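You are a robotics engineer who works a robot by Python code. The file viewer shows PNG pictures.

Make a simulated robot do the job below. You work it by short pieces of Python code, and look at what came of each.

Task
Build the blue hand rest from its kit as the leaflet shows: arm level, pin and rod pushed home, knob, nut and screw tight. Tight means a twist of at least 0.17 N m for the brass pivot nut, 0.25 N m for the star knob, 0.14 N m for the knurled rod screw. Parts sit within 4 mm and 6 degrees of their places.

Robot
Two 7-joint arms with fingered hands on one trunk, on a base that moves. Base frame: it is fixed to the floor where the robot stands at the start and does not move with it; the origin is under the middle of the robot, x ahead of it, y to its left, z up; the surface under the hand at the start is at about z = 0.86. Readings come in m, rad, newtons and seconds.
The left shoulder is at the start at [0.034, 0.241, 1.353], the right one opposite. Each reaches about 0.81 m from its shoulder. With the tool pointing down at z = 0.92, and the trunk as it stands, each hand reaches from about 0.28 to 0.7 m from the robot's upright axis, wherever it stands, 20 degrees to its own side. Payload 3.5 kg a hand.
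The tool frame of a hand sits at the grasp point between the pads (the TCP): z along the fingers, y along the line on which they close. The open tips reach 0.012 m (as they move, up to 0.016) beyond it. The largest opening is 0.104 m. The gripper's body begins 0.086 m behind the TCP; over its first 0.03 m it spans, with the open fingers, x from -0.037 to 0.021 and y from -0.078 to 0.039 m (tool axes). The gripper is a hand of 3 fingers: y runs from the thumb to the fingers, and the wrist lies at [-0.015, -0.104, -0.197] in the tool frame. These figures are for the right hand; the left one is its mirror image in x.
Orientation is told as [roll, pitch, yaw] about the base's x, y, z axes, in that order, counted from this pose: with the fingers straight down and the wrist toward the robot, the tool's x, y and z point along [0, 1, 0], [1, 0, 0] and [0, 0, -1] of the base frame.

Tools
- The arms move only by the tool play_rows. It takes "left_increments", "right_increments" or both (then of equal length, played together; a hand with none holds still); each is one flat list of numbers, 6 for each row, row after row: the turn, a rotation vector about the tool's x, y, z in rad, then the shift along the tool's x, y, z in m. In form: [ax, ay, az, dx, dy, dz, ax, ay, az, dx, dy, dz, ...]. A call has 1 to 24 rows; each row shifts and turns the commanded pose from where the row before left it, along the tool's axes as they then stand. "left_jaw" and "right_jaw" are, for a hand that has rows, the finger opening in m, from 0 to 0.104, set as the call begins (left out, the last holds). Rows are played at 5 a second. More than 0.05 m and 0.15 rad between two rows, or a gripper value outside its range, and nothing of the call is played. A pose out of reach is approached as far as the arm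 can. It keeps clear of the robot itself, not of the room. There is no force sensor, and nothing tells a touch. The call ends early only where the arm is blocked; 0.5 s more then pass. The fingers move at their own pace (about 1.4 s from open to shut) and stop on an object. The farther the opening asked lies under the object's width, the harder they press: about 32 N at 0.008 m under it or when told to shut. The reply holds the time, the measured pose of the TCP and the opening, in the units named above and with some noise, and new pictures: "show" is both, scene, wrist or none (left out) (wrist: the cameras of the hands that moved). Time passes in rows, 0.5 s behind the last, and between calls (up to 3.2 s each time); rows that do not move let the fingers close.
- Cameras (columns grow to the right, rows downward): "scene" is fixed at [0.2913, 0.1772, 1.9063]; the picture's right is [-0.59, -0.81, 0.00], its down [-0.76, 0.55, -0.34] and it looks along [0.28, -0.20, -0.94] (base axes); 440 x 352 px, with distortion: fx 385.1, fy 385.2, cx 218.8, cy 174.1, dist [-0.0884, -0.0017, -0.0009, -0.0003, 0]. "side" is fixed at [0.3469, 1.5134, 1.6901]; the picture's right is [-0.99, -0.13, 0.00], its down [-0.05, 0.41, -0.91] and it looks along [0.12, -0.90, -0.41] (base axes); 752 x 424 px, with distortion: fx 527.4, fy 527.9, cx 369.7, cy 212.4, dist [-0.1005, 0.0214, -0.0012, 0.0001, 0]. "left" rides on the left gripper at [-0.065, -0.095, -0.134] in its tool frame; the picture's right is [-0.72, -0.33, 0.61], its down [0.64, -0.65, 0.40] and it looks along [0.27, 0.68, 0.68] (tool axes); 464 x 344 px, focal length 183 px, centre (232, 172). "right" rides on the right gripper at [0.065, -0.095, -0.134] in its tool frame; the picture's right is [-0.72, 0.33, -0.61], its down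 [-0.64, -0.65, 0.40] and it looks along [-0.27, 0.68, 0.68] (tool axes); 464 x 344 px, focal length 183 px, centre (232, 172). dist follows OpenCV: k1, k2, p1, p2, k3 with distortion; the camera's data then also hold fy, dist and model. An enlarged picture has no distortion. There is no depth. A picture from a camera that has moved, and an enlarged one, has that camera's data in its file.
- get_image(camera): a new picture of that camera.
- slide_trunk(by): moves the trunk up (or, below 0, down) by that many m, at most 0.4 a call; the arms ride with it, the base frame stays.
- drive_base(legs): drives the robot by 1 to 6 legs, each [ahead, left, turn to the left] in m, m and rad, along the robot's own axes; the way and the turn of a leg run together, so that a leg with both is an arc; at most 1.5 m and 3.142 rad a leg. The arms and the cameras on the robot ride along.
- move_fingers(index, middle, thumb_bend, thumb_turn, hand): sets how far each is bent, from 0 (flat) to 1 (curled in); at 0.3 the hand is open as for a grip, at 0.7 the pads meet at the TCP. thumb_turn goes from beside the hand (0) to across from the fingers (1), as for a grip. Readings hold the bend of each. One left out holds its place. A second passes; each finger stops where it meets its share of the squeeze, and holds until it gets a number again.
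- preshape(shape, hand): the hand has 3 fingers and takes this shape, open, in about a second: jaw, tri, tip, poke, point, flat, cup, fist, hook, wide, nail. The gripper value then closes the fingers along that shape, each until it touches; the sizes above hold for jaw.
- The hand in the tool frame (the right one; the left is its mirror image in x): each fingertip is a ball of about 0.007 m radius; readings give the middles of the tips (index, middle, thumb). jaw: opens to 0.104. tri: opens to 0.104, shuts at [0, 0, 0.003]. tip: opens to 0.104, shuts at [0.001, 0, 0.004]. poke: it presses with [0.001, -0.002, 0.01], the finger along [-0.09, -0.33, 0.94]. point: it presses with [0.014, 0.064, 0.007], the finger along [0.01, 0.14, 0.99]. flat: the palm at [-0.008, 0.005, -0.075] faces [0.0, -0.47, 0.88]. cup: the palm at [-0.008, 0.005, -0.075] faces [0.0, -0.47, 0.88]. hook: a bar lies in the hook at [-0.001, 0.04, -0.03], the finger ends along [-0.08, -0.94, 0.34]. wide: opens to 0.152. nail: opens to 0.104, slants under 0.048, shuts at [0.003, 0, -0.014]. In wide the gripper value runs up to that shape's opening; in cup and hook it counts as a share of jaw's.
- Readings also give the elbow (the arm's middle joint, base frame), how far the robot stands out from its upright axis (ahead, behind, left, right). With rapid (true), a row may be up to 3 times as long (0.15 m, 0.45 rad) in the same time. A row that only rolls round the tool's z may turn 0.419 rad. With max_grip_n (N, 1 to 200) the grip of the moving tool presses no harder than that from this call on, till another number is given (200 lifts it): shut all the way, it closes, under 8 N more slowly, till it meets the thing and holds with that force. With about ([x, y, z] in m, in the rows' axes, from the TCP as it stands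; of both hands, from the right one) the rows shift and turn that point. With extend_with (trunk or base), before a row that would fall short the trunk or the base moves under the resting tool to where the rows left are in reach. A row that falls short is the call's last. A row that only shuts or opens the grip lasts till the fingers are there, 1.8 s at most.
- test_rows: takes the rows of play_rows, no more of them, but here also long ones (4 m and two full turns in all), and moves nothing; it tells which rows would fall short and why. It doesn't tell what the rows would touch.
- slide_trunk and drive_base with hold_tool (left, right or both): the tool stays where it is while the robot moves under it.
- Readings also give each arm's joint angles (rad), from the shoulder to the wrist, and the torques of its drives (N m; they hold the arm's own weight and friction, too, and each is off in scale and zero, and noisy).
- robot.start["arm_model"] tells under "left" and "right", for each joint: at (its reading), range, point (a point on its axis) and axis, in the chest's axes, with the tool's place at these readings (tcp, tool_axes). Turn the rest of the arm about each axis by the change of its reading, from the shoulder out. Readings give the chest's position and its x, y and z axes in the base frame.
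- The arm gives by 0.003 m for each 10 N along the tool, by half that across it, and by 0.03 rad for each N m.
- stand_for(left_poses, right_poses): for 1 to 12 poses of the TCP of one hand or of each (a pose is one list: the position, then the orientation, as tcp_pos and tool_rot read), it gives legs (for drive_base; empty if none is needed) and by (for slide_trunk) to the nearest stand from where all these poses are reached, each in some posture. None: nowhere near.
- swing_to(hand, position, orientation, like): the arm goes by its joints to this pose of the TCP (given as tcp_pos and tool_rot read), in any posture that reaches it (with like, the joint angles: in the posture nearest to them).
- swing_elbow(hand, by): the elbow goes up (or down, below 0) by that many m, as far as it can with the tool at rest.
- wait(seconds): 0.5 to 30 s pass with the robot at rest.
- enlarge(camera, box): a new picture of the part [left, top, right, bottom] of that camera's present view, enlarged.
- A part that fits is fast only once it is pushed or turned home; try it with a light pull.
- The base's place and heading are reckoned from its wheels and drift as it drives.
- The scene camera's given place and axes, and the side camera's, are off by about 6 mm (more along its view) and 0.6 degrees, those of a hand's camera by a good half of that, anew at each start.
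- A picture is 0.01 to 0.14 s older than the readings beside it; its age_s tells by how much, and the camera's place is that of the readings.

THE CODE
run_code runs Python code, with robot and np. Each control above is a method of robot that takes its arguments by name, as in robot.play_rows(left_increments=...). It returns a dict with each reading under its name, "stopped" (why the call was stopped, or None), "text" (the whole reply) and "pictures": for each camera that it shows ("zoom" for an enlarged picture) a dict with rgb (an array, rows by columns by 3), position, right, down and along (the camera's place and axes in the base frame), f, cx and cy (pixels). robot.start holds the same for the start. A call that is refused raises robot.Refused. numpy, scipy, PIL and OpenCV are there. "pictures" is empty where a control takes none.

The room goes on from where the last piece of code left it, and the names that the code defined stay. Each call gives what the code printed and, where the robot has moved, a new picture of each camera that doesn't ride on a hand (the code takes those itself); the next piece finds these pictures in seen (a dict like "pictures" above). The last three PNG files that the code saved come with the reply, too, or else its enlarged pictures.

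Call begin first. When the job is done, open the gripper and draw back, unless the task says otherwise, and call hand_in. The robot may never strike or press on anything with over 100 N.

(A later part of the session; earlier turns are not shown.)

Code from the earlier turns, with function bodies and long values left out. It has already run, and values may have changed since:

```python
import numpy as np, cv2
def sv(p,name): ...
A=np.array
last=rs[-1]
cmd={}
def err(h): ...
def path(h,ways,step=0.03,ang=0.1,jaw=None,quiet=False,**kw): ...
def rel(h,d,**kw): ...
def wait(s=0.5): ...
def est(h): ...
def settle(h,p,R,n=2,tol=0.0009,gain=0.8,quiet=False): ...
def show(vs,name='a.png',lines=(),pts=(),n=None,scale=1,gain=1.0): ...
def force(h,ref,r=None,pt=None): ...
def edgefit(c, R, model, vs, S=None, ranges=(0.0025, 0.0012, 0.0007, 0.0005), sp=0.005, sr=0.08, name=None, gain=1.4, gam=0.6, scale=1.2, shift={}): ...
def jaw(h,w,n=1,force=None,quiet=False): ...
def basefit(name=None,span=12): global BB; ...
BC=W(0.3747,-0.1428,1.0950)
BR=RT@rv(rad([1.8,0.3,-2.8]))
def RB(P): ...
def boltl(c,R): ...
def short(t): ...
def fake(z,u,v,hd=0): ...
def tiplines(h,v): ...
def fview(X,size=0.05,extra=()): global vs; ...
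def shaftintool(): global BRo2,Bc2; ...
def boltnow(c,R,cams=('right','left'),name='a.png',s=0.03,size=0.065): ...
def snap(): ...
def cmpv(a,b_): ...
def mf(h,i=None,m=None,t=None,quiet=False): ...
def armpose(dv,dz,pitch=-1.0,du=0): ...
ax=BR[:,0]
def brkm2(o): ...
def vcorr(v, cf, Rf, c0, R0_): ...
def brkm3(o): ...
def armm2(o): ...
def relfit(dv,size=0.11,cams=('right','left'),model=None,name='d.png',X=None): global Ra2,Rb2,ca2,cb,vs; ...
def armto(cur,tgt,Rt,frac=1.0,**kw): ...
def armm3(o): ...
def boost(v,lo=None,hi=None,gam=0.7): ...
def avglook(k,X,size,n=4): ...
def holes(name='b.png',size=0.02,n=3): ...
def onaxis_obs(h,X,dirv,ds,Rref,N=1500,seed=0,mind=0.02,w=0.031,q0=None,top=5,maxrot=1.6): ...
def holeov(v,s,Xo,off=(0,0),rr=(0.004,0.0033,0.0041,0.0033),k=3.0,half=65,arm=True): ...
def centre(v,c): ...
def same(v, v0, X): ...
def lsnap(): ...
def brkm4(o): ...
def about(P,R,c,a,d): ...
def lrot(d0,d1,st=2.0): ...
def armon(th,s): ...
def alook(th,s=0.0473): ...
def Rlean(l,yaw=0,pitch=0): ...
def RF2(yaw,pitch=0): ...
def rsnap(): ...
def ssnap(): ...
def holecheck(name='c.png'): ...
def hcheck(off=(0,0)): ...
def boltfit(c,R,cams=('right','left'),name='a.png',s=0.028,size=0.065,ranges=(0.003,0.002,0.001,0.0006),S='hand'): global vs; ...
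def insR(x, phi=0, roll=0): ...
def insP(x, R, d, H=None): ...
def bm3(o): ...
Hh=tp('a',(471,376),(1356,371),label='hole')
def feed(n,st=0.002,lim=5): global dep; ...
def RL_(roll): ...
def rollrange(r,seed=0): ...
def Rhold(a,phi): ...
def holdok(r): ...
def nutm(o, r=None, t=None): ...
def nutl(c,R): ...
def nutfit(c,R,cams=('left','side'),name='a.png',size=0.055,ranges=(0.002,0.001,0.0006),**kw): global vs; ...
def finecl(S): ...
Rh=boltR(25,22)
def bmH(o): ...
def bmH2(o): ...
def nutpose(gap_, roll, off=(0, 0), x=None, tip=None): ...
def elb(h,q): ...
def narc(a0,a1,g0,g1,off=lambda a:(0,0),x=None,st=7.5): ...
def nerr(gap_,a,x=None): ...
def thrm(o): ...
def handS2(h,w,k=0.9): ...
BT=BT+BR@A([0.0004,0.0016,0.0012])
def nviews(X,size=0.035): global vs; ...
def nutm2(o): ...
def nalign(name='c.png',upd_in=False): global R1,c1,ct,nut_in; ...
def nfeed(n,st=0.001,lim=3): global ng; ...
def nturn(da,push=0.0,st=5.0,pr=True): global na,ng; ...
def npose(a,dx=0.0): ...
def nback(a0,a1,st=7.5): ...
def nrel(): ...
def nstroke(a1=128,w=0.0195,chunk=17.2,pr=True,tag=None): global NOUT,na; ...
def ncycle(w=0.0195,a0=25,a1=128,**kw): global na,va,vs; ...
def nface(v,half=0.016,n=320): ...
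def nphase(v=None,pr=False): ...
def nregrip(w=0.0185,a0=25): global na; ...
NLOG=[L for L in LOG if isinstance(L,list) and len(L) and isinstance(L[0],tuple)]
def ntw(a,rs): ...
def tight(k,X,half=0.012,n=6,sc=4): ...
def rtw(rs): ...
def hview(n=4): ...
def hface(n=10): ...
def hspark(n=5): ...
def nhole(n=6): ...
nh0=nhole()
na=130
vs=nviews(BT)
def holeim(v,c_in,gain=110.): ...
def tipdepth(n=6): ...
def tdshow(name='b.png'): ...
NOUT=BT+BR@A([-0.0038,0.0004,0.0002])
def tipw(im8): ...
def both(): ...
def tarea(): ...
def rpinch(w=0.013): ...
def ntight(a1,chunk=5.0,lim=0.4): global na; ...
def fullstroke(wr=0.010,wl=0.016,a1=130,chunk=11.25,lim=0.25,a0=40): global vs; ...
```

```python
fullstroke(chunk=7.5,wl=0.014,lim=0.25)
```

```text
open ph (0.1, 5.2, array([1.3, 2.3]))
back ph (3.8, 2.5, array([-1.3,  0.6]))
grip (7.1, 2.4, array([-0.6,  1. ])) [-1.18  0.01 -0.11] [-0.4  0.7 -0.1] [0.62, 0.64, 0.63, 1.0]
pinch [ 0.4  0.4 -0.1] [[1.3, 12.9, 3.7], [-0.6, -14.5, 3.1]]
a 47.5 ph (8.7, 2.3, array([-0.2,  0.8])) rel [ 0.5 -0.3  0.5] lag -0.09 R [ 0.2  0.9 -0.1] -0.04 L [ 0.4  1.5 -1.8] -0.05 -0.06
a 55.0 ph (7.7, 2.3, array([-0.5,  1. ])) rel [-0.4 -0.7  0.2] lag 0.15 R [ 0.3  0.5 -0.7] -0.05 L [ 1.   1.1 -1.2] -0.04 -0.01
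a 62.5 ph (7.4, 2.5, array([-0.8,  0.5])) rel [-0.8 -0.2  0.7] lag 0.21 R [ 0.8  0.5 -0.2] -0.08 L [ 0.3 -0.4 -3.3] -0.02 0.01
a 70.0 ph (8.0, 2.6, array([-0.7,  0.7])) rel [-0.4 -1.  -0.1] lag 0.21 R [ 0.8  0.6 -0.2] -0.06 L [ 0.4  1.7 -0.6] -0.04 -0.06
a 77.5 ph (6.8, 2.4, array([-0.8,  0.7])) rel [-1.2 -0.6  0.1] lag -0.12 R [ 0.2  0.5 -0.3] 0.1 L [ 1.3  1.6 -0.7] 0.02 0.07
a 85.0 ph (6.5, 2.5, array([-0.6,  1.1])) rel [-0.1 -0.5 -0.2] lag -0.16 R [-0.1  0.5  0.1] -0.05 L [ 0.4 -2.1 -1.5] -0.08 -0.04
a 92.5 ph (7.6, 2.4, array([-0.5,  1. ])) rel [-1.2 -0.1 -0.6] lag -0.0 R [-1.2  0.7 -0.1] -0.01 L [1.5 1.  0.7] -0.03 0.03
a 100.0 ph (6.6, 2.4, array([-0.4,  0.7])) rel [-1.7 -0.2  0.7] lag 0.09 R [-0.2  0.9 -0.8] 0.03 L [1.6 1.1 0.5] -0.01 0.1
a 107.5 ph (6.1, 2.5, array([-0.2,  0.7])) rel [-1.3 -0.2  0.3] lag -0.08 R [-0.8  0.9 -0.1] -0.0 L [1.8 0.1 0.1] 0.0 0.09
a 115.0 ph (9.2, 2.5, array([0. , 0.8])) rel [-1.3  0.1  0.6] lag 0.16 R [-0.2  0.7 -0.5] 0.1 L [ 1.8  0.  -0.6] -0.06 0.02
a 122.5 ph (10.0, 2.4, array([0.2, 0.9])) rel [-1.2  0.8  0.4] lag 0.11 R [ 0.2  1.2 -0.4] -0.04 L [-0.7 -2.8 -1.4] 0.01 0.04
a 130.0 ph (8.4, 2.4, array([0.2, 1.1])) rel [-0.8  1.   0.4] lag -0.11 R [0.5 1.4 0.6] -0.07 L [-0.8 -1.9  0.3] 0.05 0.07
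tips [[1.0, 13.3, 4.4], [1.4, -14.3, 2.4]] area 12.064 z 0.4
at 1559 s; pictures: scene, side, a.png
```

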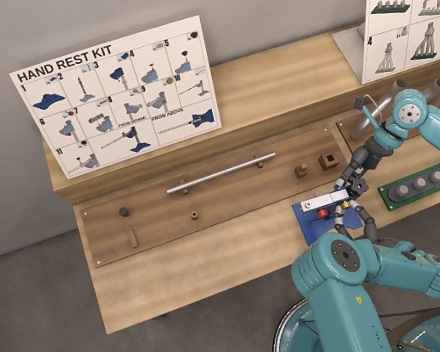

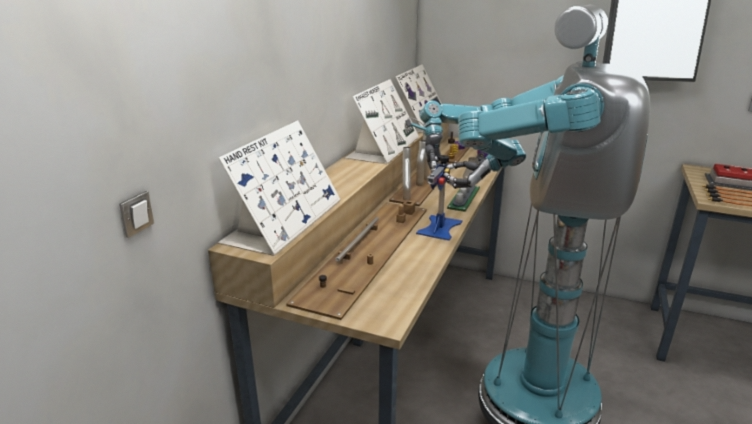

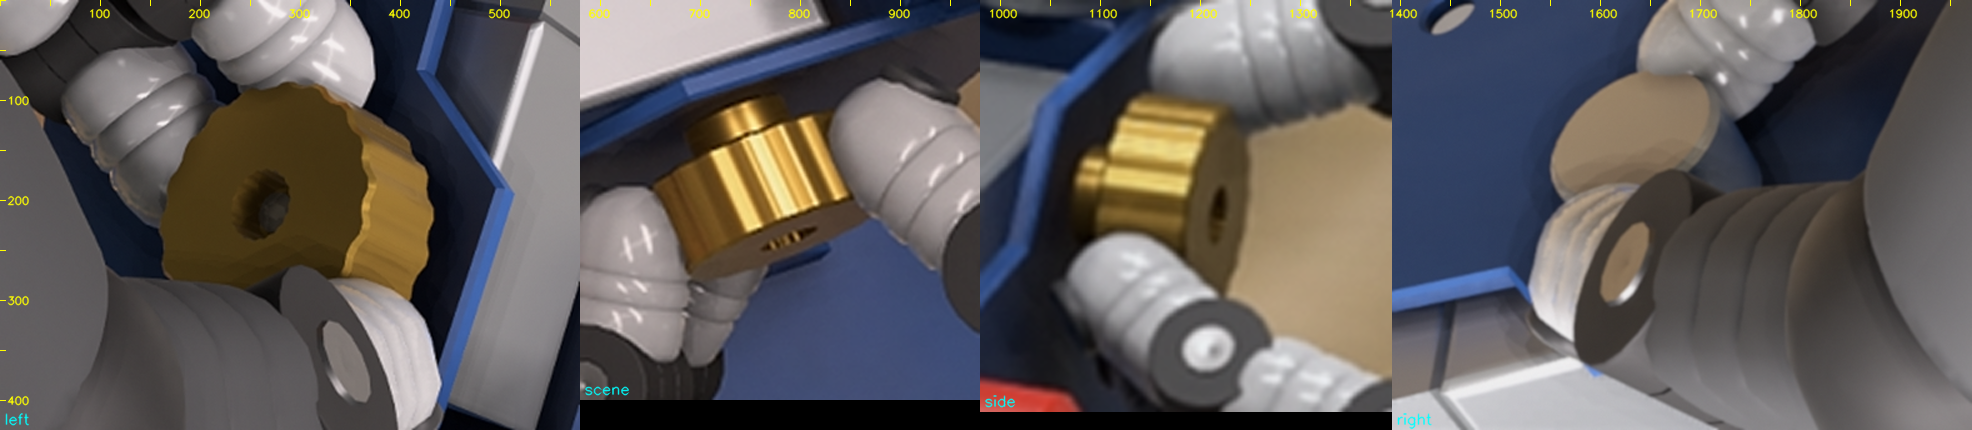

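```python
fullstroke(chunk=7.5,wl=0.014,lim=0.25)
```

```text
open ph (14.0, 2.6, array([0.7, 0.5]))
back ph (4.5, 2.6, array([-0.4,  0.6]))
grip (3.5, 2.1, array([-0. ,  1.1])) [-1.01  0.08 -0.07] [ 0.1  0.5 -0.5] [0.63, 0.64, 0.63, 1.0]
pinch [ 0.1 -0.1  0.2] [[1.8, 14.4, 4.2], [0.3, -13.9, 3.1]]
a 47.5 ph (2.8, 2.0, array([-0.2,  0.5])) rel [ 1.1 -0.4 -0.3] lag -0.02 R [-0.3 -0.2 -0.5] 0.09 L [0.2 2.1 0.3] -0.05 -0.05
a 55.0 ph (1.8, 2.1, array([-0.3,  0.6])) rel [-0.1 -0.7 -0.5] lag 0.04 R [-0.6 -0.2 -0.2] -0.04 L [ 1.  -0.  -0.2] -0.08 0.01
a 62.5 ph (1.9, 2.1, array([-0.2,  0.7])) rel [ 0.2 -0.2 -0.5] lag -0.24 R [-0.4 -0.4 -0.6] 0.04 L [ 1.7  0.  -0.5] -0.06 0.02
a 70.0 ph (3.0, 2.2, array([0. , 0.7])) rel [ 0.2 -0.  -0.3] lag -0.01 R [ 0.1 -0.  -0.6] -0.05 L [1.7 0.1 0.4] -0.07 0.02
a 77.5 ph (4.3, 2.3, array([0.5, 0.9])) rel [ 0.6 -0.9 -0.5] lag -0.22 R [-1.2  0.  -0.5] 0.01 L [0.7 0.7 2.6] 0.0 0.09
a 85.0 ph (4.2, 2.3, array([0.5, 0.9])) rel [ 0.1 -1.1 -0.3] lag -0.28 R [-1.9  0.9 -0.4] -0.14 L [1.1 0.5 1.4] -0.01 0.06
a 92.5 ph (5.0, 2.2, array([0.5, 0.8])) rel [ 0.3 -1.5 -0.4] lag -0.24 R [-1.7  0.4 -0.5] -0.04 L [-0.1  2.5  2.2] 0.06 0.03
a 100.0 ph (5.5, 2.0, array([0.4, 0.6])) rel [-0.1 -1.2 -0.1] lag 0.1 R [-0.9  0.6 -0. ] -0.11 L [-0.4  1.8  0.6] -0.03 -0.08
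a 107.5 ph (5.5, 2.0, array([0.4, 0.5])) rel [-0.2 -1.3  0. ] lag 0.16 R [-0.7  0.6 -0.2] -0.09 L [0.3 2.3 0.9] 0.04 -0.0
a 115.0 ph (4.7, 2.1, array([0.4, 0.9])) rel [ 0.3 -0.7  0.1] lag 0.05 R [-1.3  0.5 -0.2] 0.06 L [ 0.8 -0.5  1.9] 0.0 0.09
a 122.5 ph (3.0, 1.9, array([0.5, 0.6])) rel [ 0.5 -0.5  0.4] lag 0.12 R [-0.5  0.9 -0.1] -0.02 L [-0.4 -1.7 -0.5] 0.07 0.07
a 130.0 ph (3.6, 1.7, array([0.8, 0.5])) rel [ 0.7 -0.8  0.1] lag -0.05 R [-0.6  0.4  0.3] -0.1 L [-1.5 -0.1  0.5] 0.05 -0.03
tips [[0.9, 13.4, 3.9], [0.8, -13.7, 2.8]] area 12.556 z 0.1
at 1586 s; pictures: scene, side, a.png
```

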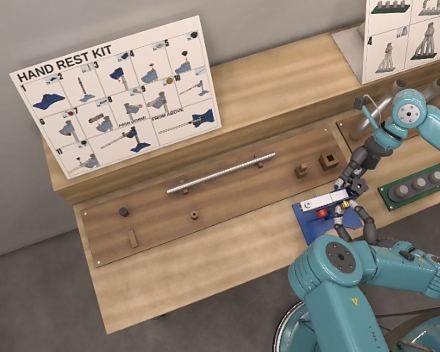

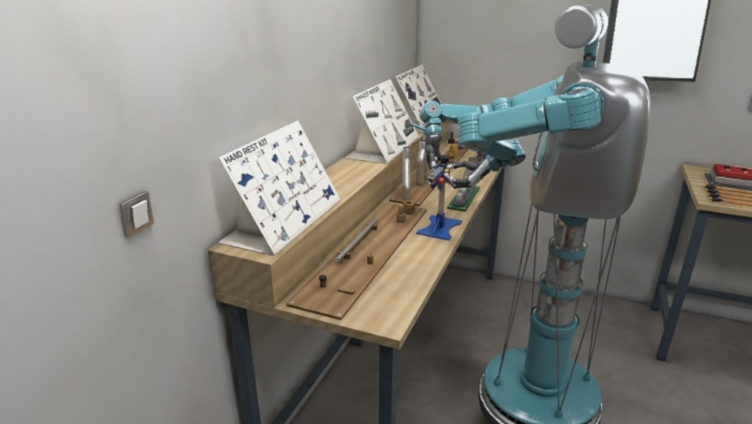

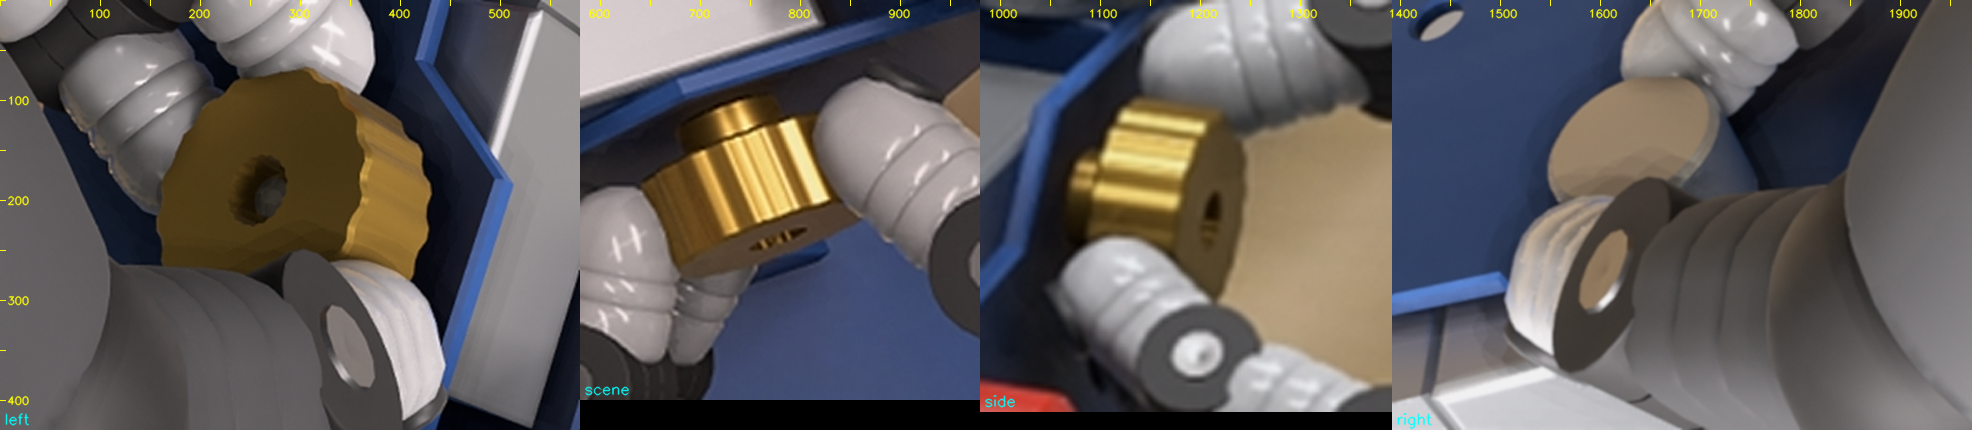

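```python
jaw('right',0.03,n=4,quiet=True); wait(0.5)
nh3=nhole()
r0=last; im=[]
for d in (-0.0015,0.003,-0.0015):
    rel('left',ax*d/2,quiet=True); rel('left',ax*d/2,quiet=True); print(d,force('left',r0).round(1)); im.append(both())
show(dict(pull=im[0][0],push=im[1][0]),'a.png',scale=1.9); sv(np.concatenate([i[1] for i in im],1),'b.png'); sv(np.concatenate([nh0,nh3],1),'c.png')
jaw('left',0.032,n=4,quiet=True)
```

```text
-0.0015 [-1.4 -0.1  2.1]
0.003 [ 2.  -0.1  3.2]
-0.0015 [3.7 0.2 0.8]
at 1593 s; pictures: scene, side, a.png, b.png, c.png
```

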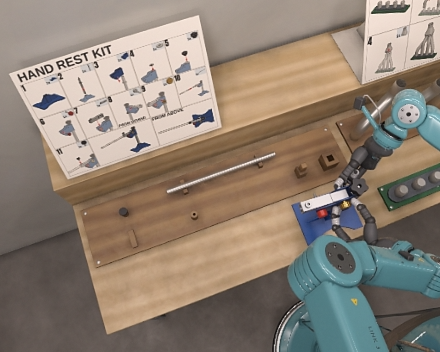

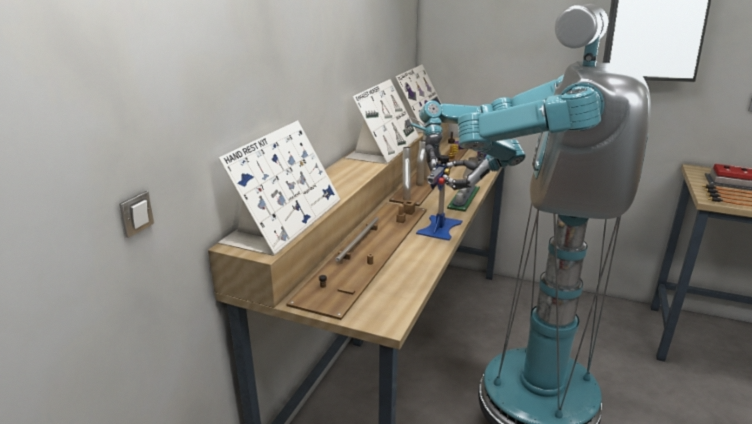

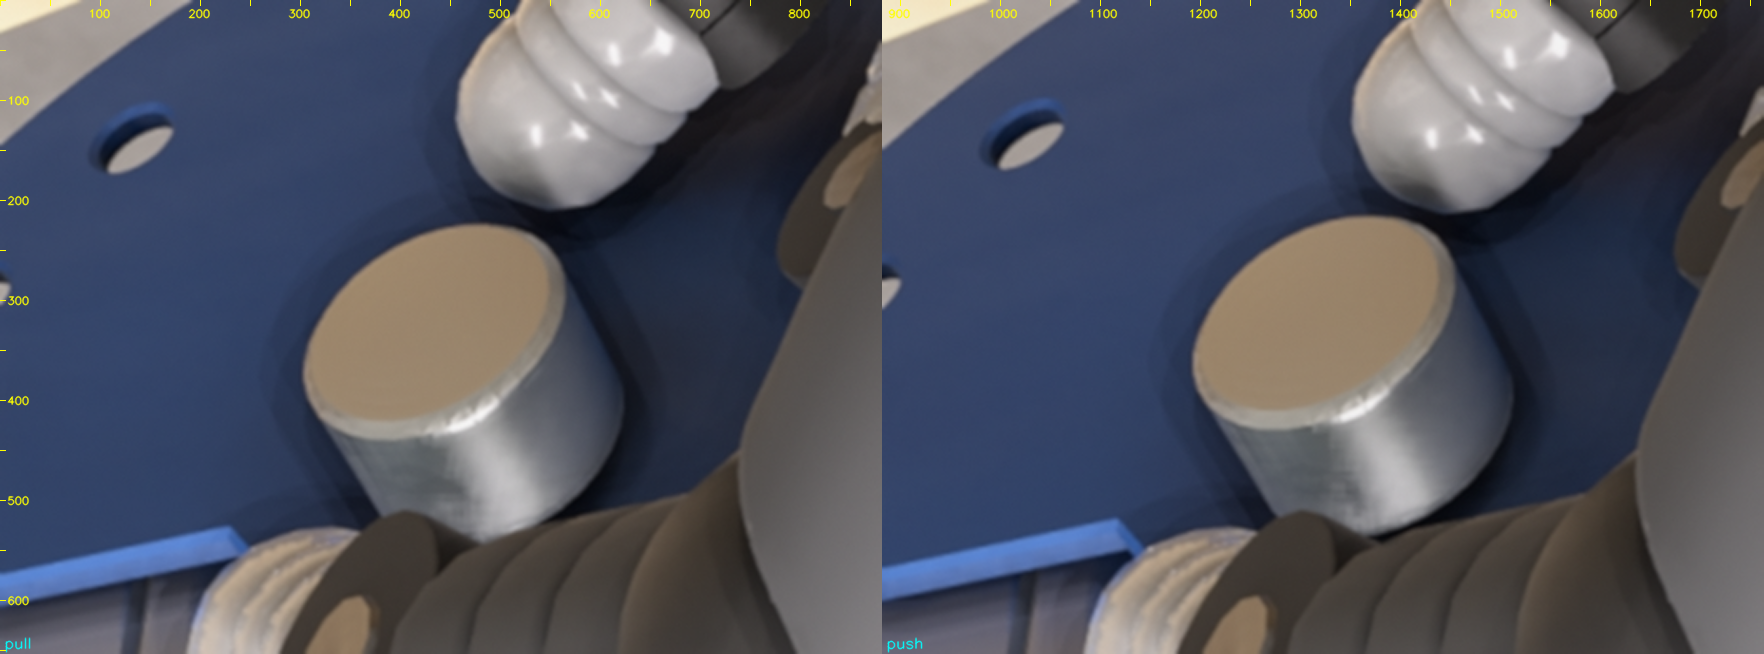

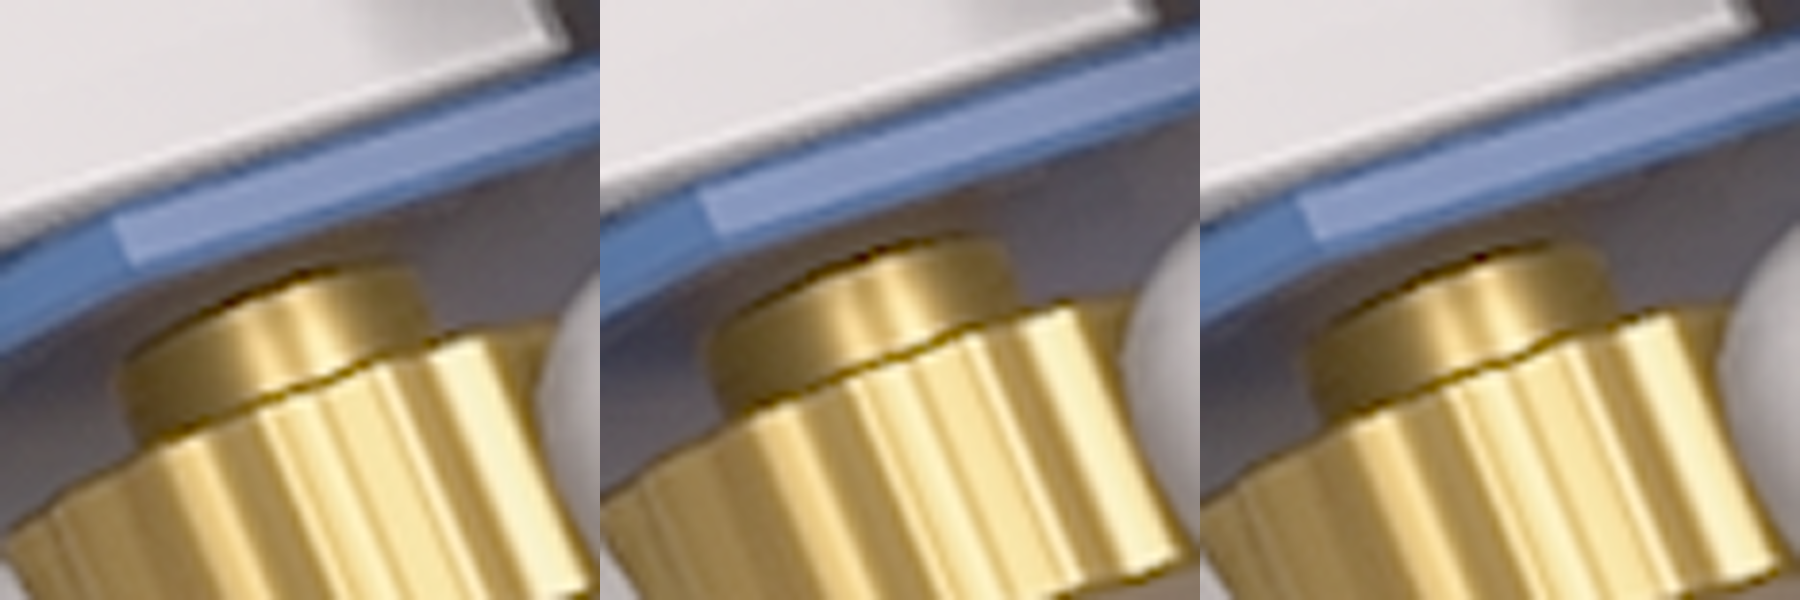

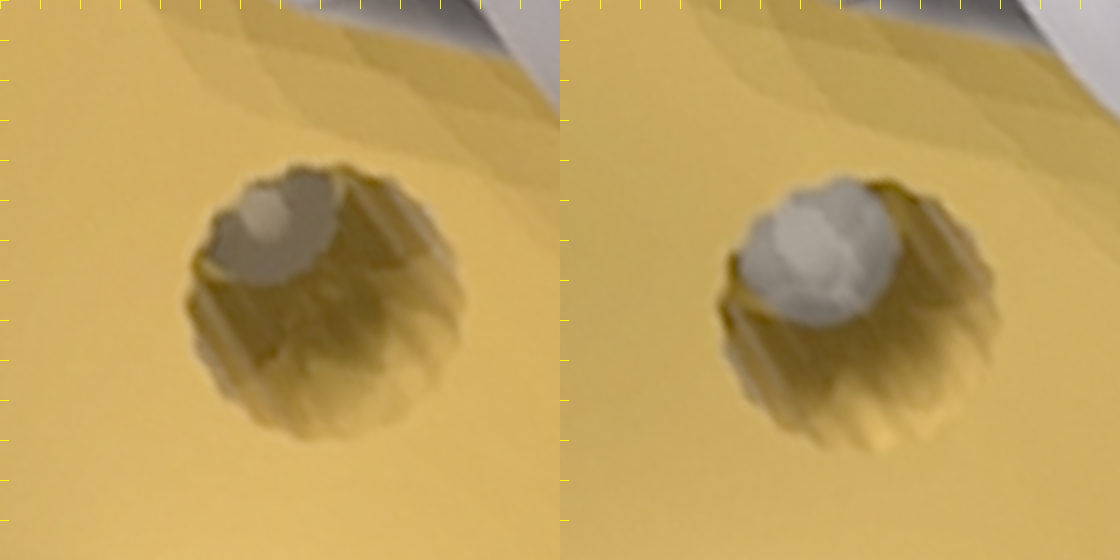

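```python
def nutfit(name='c.png'):
    global vs
    vs=nviews(BT)
    c1,R1=edgefit(NOUT,RL_(0),nutm2,{k:vs[k] for k in ('scene','side')},handS2('left',0.034),ranges=(0.002,0.0012,0.0006,0.0004),sp=0.002,sr=0.005,name=name,scale=1.7)
    print('nut outer face rel BT',(BR.T@(c1-BT)*1000).round(2),'axis',(BR.T@R1[:,2]).round(3)); return c1
c1=nutfit(); basefit()
print(nphase(),nrel().round(1))
```

```text
nut outer face rel BT [-4.29  2.6  -0.35] axis [ 1.    -0.016  0.011]
base [ 0.3739 -0.1399  0.8572] turn -2.2
(6.4, 3.8, array([-2.7, -0.2])) [ 1.6 -0.8 -0.9]
at 1593 s; pictures: c.png
```

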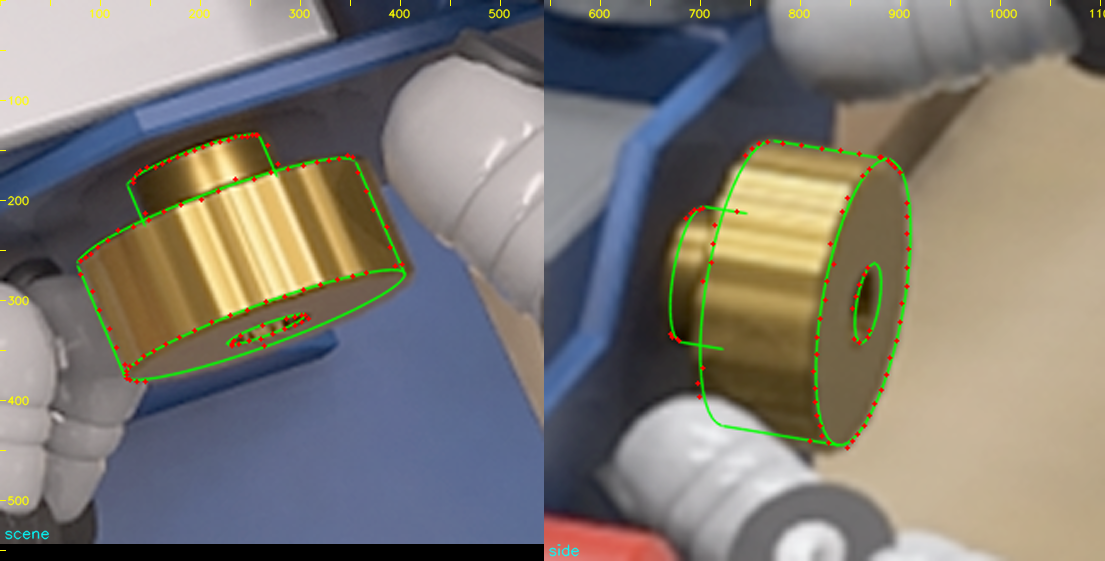

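```python
dS=BR@A([-0.0002,0.0019,0.0]); BT=BT+dS; Hh=Hh+dS; BC=BC+dS; NOUT=NOUT+dS
path('left',[npose(130)],quiet=True)
fullstroke(chunk=6,wl=0.014,lim=0.25)
```

```text
open ph (11.2, 1.1, array([ 2.9, -0.2]))
back ph (5.0, 2.4, array([-1.2,  2.1]))
grip (6.3, 2.4, array([-1.5,  1.2])) [-0.66 -0.54  0.  ] [ 0.1 -0.2  0.2] [0.62, 0.64, 0.63, 1.0]
pinch [ 0.4 -0.7  0.3] [[-0.1, 13.8, 4.3], [0.5, -14.0, 2.8]]
a 46.0 ph (4.9, 2.6, array([-1.9,  1.1])) rel [-1.   0.5 -0.6] lag 0.17 R [ 0.3 -1.1  0.4] -0.02 L [-2.7 -0.  -1. ] 0.06 -0.09
a 52.0 ph (4.5, 2.5, array([-2.1,  1.1])) rel [-2.4 -0.2 -0.1] lag 0.01 R [ 0.8 -1.1 -0.3] 0.04 L [-2.6 -0.3 -1.7] 0.06 -0.08
a 58.0 ph (4.7, 2.5, array([-1.7,  1.1])) rel [-2.6 -0.4 -0.4] lag 0.09 R [-0.4 -0.3  0.3] -0.18 L [-4.2  1.5  0.8] 0.08 -0.15
a 64.0 ph (4.3, 2.5, array([-1.7,  1. ])) rel [-2.9 -0.6 -0.5] lag -0.13 R [-0.7 -1.3  0.4] -0.02 L [-4.2  3.5  1.8] 0.06 -0.19
a 70.0 ph (4.6, 2.5, array([-1.7,  0.9])) rel [-3.  -0.4 -0.3] lag -0.28 R [ 0.5 -1.   0.2] -0.08 L [-4.1  2.   0.3] 0.07 -0.18
a 76.0 ph (4.4, 2.4, array([-1.7,  1. ])) rel [-3.3 -0.2 -0.4] lag -0.09 R [-0.3 -1.1  0.8] 0.04 L [-3.7  2.   0.5] 0.07 -0.15
a 82.0 ph (4.4, 2.4, array([-1.9,  0.9])) rel [-2.5  0.3 -0.2] lag -0.24 R [ 1.2 -1.3 -0.2] -0.0 L [-3.8 -1.3 -2. ] 0.05 -0.13
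a 88.0 ph (4.0, 2.4, array([-1.8,  0.9])) rel [-2.5  0.2 -0.8] lag -0.32 R [ 0.2 -0.5  0.2] -0.14 L [-2.6  2.6  0.8] 0.06 -0.1
a 94.0 ph (1.4, 2.1, array([-1.4,  1.2])) rel [-2.3  0.6 -0.8] lag 0.02 R [0.4 0.1 0.1] -0.09 L [-0.6  0.3 -1.4] 0.01 -0.06
a 100.0 ph (1.3, 1.9, array([-1.2,  1.2])) rel [-2.   0.9 -0.9] lag -0.02 R [ 0.2 -0.  -0.2] -0.02 L [-2.3 -0.1 -0.9] 0.04 -0.09
a 106.0 ph (5.1, 2.4, array([-1.5,  0.2])) rel [-2.4 -0.4  0.2] lag -0.05 R [ 1.1 -0.5  0.4] -0.11 L [-2.   1.3 -2.1] 0.06 -0.07
a 112.0 ph (5.2, 2.4, array([-1.3,  0.6])) rel [-2.5  0.  -0.3] lag 0.02 R [ 0.2 -0.4 -0. ] -0.04 L [-2.4 -0.3 -1.4] 0.04 -0.11
a 118.0 ph (2.9, 2.4, array([-1.7,  0.7])) rel [-3.3  0.1 -1. ] lag -0.13 R [ 0.7 -0.2  0.5] -0.12 L [-1.7  0.  -0.7] 0.06 -0.05
a 124.0 ph (1.9, 2.2, array([-1.7,  0.2])) rel [-3.   0.3 -1.3] lag -0.23 R [ 0.1 -0.7  0.6] -0.06 L [-0.9  1.3 -1.2] 0.07 -0.03
a 130.0 ph (2.4, 2.2, array([-1.9,  0.1])) rel [-3.7  0.2 -0.6] lag 0.19 R [ 0.1 -0.3  0.3] -0.12 L [ 0.5  1.3 -0.6] 0.09 0.08
tips [[1.5, 14.3, 3.6], [0.1, -12.6, 2.2]] area 13.18 z -0.6
at 1619 s; pictures: scene, side, a.png
```

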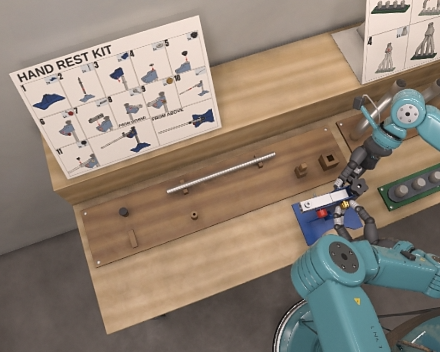

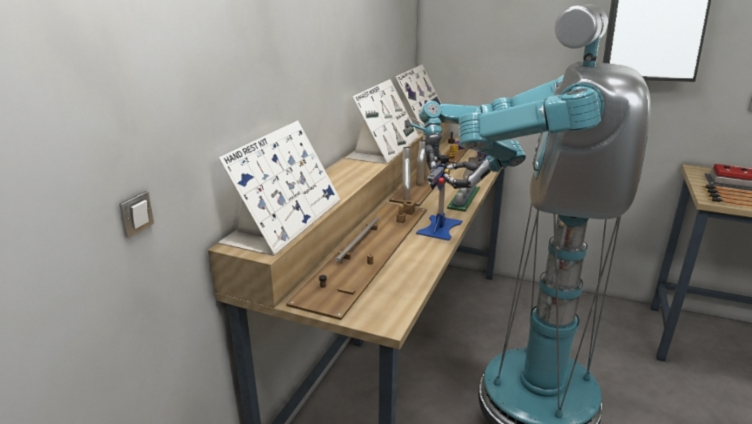

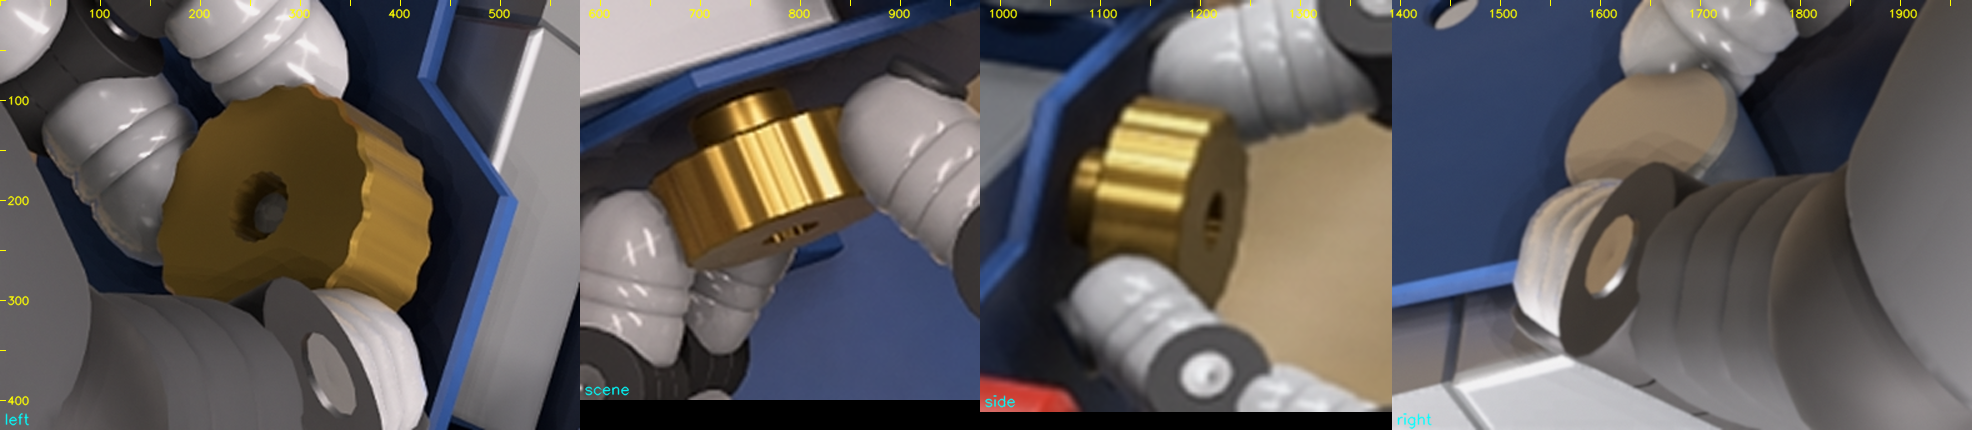

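```python
jaw('left',0.032,n=4,quiet=True); jaw('right',0.028,n=4,quiet=True)
path('left',[npose(130)],quiet=True)
c1=nutfit(None)
print(nphase(),nrel().round(1), tarea())
path('left',nback(130,40),ang=0.149,quiet=True); na=40; settle('left',*npose(40)); print(nphase(),nrel().round(1))
nh4=nhole(); sv(np.concatenate([nh3,nh4],1),'c.png')
```

```text
nut outer face rel BT [-3.76  0.39  0.01] axis [ 1.    -0.023 -0.001]
(18.4, 2.6, array([2. , 0.3])) [-0.1 -0.2 -0.8] 13.164
left at [ 0.3461 -0.1082  1.0822] off mm [-0.2 -0.9 -0.1] deg [-0.43 -0.05  0.44] q [ 1.02  0.59 -1.84  2.18 -0.38 -1.12 -0.59]
(7.7, 2.5, array([-0.3,  1.2])) [-0.5 -0.7  0.1]
at 1627 s; pictures: scene, side, c.png
```

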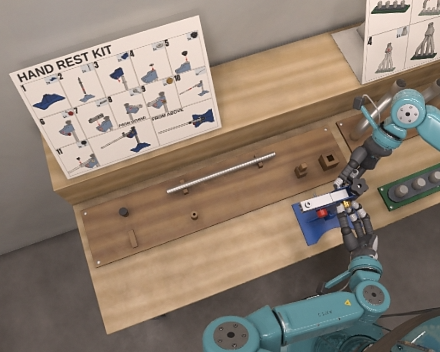

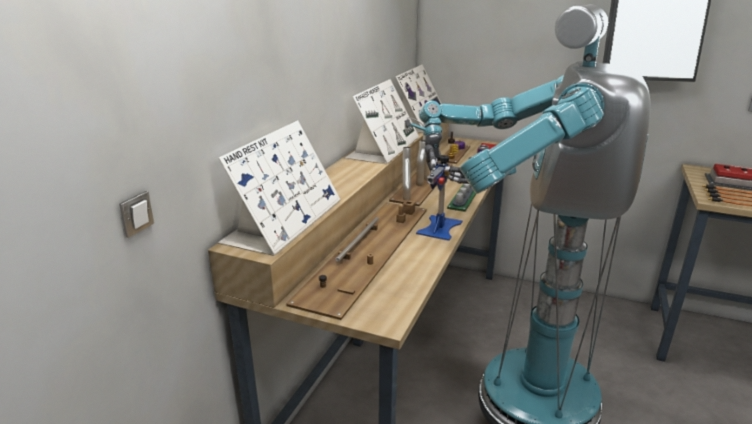

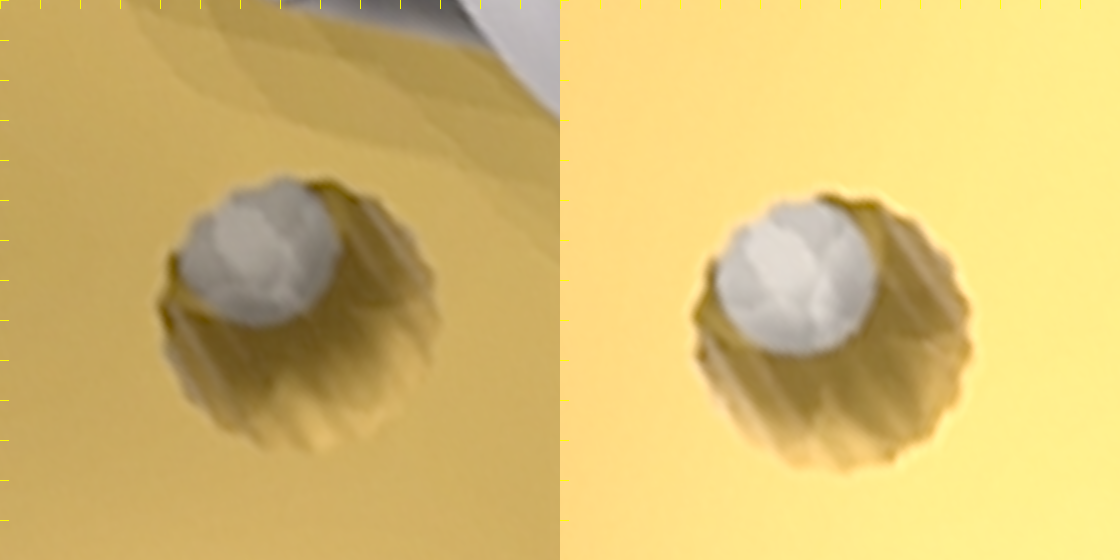

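```python
def ntight(a1,chunk=5.0,lim=0.4):
    global na
    out=[]; n=int(np.ceil((a1-na)/chunk-1e-6))
    for a in np.linspace(na,a1,n+1)[1:]:
        P0,Q0=cmd['left']; F=Q0@ntw(na,[last])[0]; d=-F*0.00006*(np.linalg.norm(F)>1.5); d=np.clip(d,-0.0004,0.0004)
        e_=npose(na)[0]-est('left')[0]
        if np.linalg.norm(e_)>0.0012: d=d*0.5+e_*0.2
        path('left',[about(P0+d*t,Q0,NOUT,ax,(a-na)*t) for t in (0.5,1)],ang=0.149,quiet=True); na=a
        e=err('left'); out.append((a,last)); tw=ntw(a,[last]); rw=rtw([last])
        print('a',round(a,1),'ph',nphase(),'rel',nrel().round(1),'lag',(BR.T@e[1])[0].round(2),'R',rw[0],rw[1][0].round(2),'L',tw[0],tw[1][2],tw[2])
        if tw[1][2]>lim or np.linalg.norm(rw[0])>6: break
    NLOG.append(out)
fullstroke(chunk=6,wl=0.014,lim=0.25)
```

```text
open ph (7.1, 2.4, array([-0.3,  1.4]))
back ph (6.7, 2.6, array([0.2, 1.2]))
grip (4.5, 2.2, array([0.2, 1.1])) [-0.72 -0.21 -0.01] [ 0.  -0.2  0.1] [0.63, 0.63, 0.63, 1.0]
pinch [ 0.2 -0.5  0.4] [[1.2, 12.9, 4.6], [0.8, -13.8, 3.5]]
a 46.0 ph (2.1, 2.0, array([0.3, 1.7])) rel [-0.1  0.1 -0.2] lag 0.17 R [ 0.7 -1.4 -0.7] -0.08 L [-1.5 -0.2 -1. ] 0.03 -0.05
a 52.0 ph (4.3, 1.6, array([-0.2,  1.2])) rel [-0.6  0.3 -0.1] lag -0.21 R [ 0.9 -1.9 -1. ] -0.03 L [-1.6 -1.7 -1.1] 0.0 -0.06
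a 58.0 ph (4.4, 1.8, array([-0.1,  1.5])) rel [-0.6  0.1 -0.8] lag 0.09 R [ 1.7 -2.1 -1.8] -0.08 L [-1.2 -1.6  0.3] 0.05 0.02
a 64.0 ph (4.6, 1.7, array([0. , 1.4])) rel [-0.3  0.1 -0.7] lag 0.16 R [ 0.6 -2.4 -1.5] -0.01 L [-1.4 -1.3 -0.1] 0.04 -0.0
a 70.0 ph (3.5, 1.8, array([0.3, 1.4])) rel [-0.3 -0.5 -0.5] lag -0.17 R [ 0.2 -1.6 -1.3] -0.12 L [-1.8  1.1  1. ] 0.03 -0.06
a 76.0 ph (5.2, 1.5, array([-0. ,  0.8])) rel [-0.6 -0.5  0.1] lag -0.09 R [ 0.6 -2.6 -1.5] 0.04 L [-2.2  0.3 -0.8] 0.03 -0.11
a 82.0 ph (4.6, 1.6, array([-0.,  1.])) rel [-0.9 -0.5 -0.4] lag -0.24 R [ 0.3 -2.  -1.3] -0.2 L [-2.  -0.8 -0.7] 0.07 -0.02
a 88.0 ph (3.6, 3.1, array([ 0.8, -0.9])) rel [-0.5 -1.  -0.4] lag 0.14 R [ 0.2 -1.2 -1.3] -0.03 L [-0.8  0.6 -1.5] 0.05 -0.01
a 94.0 ph (16.8, 2.7, array([-0.,  0.])) rel [-0.4 -0.9 -0.7] lag -0.02 R [-0.3 -1.5 -0.4] 0.04 L [-0.3  0.8 -1.5] -0.05 -0.08
a 100.0 ph (18.7, 2.5, array([ 0.4, -0.3])) rel [-0.4 -0.9 -1. ] lag -0.29 R [-0.6 -0.6 -0.4] -0.1 L [-1.1  1.2 -0.4] 0.11 0.02
a 106.0 ph (14.8, 2.8, array([-0.5, -1.2])) rel [-0.7 -0.8 -0.5] lag 0.13 R [-0.9  2.2 -1. ] -0.24 L [1.9 4.2 1.3] -0.01 0.05
a 112.0 ph (11.5, 2.3, array([-0.9, -1.8])) rel [-1.2  0.1  1.1] lag 0.03 R [-1.4  0.6 -1.4] 0.09 L [1.6 2.8 1.3] 0.02 0.07
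a 118.0 ph (1.8, 2.1, array([ 0.7, -0.7])) rel [-0.3 -1.4 -0.1] lag -0.01 R [-0.9  1.6 -1.3] -0.12 L [1.  0.4 1.1] 0.0 0.05
a 124.0 ph (0.8, 2.5, array([-0.1, -1.3])) rel [-0.9 -0.3 -0.1] lag -0.05 R [-0.8  0.9 -0.9] -0.05 L [ 0.9 -1.1  0.2] 0.07 0.13
a 130.0 ph (14.1, 3.3, array([-0.5, -0.8])) rel [-1.1  0.1  0.4] lag -0.09 R [-0.7  0.3 -0.5] -0.17 L [-0.8 -1.1  0.7] 0.04 0.05
tips [[1.1, 11.5, 4.4], [1.1, -12.3, 3.1]] area 13.269 z 0.4
at 1650 s; pictures: scene, side, a.png
```

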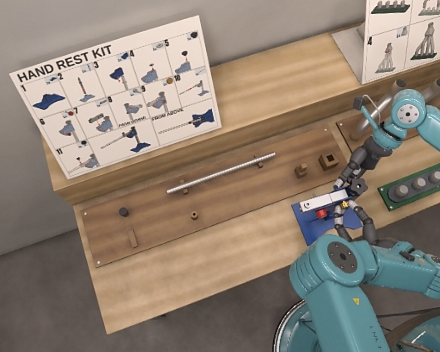

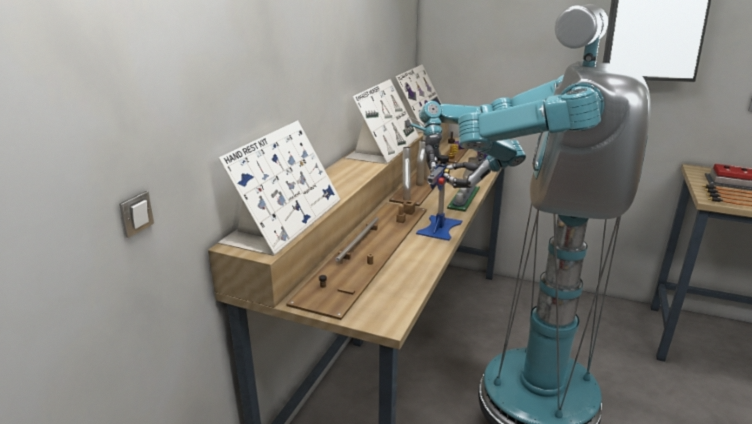

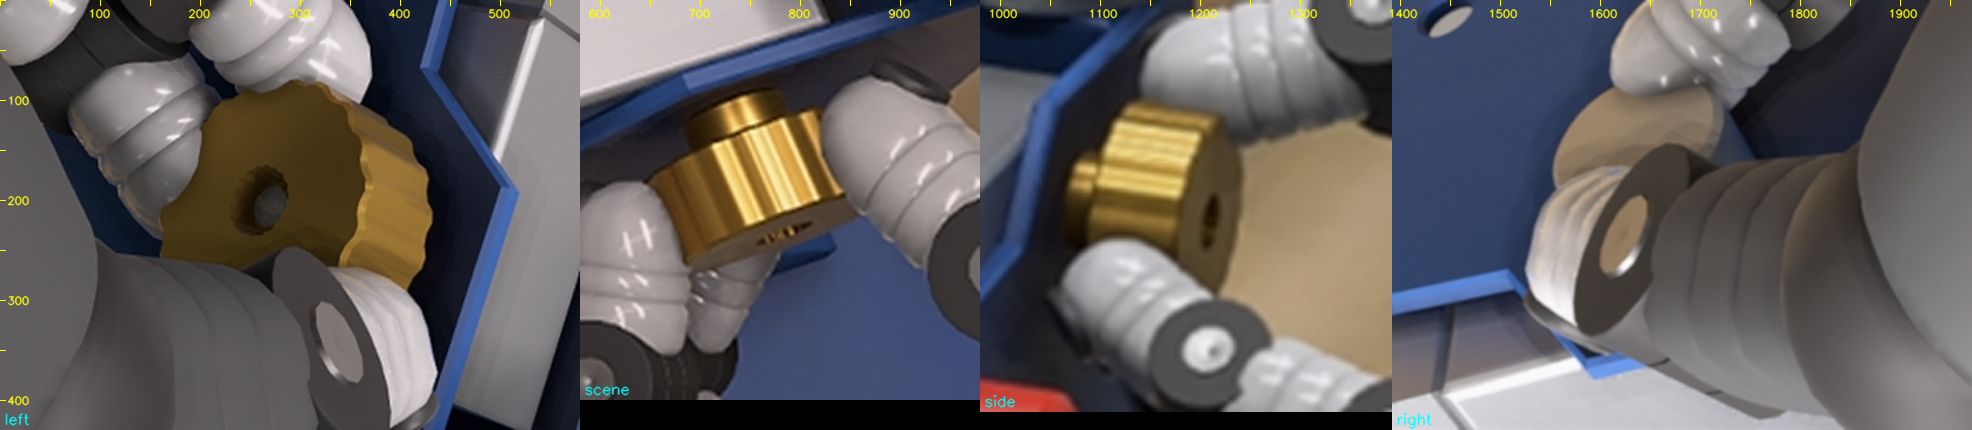

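```python
print(last['left_bend'],last['left_width'],(A(last['left_fingertips'])*1000).round(1).tolist())
for a,r in NLOG[-1]: print(round(a),r['left_width'],r['right_width'],A(r['left_joint torques']).round(2),A(r['right_joint torques']).round(2))
jaw('left',0.032,n=4,quiet=True); jaw('right',0.028,n=4,quiet=True); wait(0.5)
c1=nutfit(None); vs['right']=avglook('right',Hh,0.03,2); show(vs,'a.png',scale=1.25)
print(nphase(),nrel().round(1), tarea())
nh5=nhole(); sv(np.concatenate([nh3,nh4,nh5],1),'c.png')
```

```text
[0.63, 0.65, 0.65, 1.0] 0.0116 [[-7.5, 14.8, 4.7], [7.6, 12.4, 3.3], [0.2, -15.3, 3.2]]
46 0.0198 0.0139 [ 9.17  1.37  4.28  3.83 -0.77 -0.67 -0.05] [14.43  0.71  3.34  3.38  0.04  0.09  0.05]
52 0.0188 0.0139 [10.15  1.45  4.57  3.53 -1.01 -1.06 -0.04] [14.56  0.34  3.35  3.02 -0.02  0.03  0.01]
58 0.0193 0.0138 [11.    1.44  5.07  3.07 -1.08 -1.06 -0.11] [14.75  0.24  3.14  2.55 -0.3   0.03 -0.02]
64 0.0196 0.0136 [10.95  1.34  4.98  2.96 -1.01 -1.05 -0.09] [14.46  0.37  3.09  2.71 -0.08 -0.13 -0.02]
70 0.0195 0.0136 [10.5   1.18  4.53  2.22 -0.7  -0.98 -0.04] [14.38 -0.01  2.99  3.04 -0.02 -0.13 -0.03]
76 0.0189 0.0136 [10.52  0.89  4.44  2.38 -0.56 -1.23  0.  ] [14.22  0.59  3.16  2.82 -0.08 -0.11 -0.02]
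82 0.0194 0.0136 [11.57  0.83  4.5   2.37 -1.07 -1.3  -0.07] [14.47  0.13  2.94  2.84 -0.11 -0.23  0.01]
88 0.0166 0.0132 [10.54  0.11  4.45  2.51 -0.8  -1.01 -0.07] [14.14  0.    3.19  3.2   0.1   0.    0.01]
94 0.0166 0.0115 [10.69 -0.05  4.59  2.59 -0.63 -0.81 -0.01] [14.82 -0.56  3.23  3.09  0.38 -0.14 -0.06]
100 0.0171 0.0132 [11.44  0.08  4.02  1.74 -0.67 -1.18 -0.09] [14.33 -0.55  3.23  3.6   0.32 -0.06 -0.03]
106 0.0138 0.0108 [ 9.91  0.15  4.25  1.65 -0.17 -0.29 -0.1 ] [14.   -1.99  3.01  3.97  0.47  0.16  0.01]
112 0.0146 0.0105 [10.62 -0.13  4.25  1.45 -0.62 -0.57 -0.11] [13.97 -2.12  2.98  3.45  0.64 -0.06 -0.12]
118 0.0153 0.0107 [11.84 -0.8   4.51  1.45 -0.95 -0.84 -0.09] [13.83 -1.74  3.02  3.79  0.47  0.12  0.  ]
124 0.0126 0.0093 [11.83 -1.39  4.73  1.67 -1.05 -1.   -0.14] [14.2  -1.39  3.07  3.75  0.51  0.09 -0.05]
130 0.0116 0.0083 [12.27 -0.49  4.88  1.48 -0.91 -1.33 -0.07] [14.36 -0.84  3.11  3.74  0.38  0.01  0.  ]
nut outer face rel BT [-3.88  2.15 -0.02] axis [ 1.    -0.008  0.003]
(10.3, 2.6, array([-0.1,  0. ])) [-0.8  0.   0.3] 13.171
at 1655 s; pictures: scene, side, a.png, c.png
```

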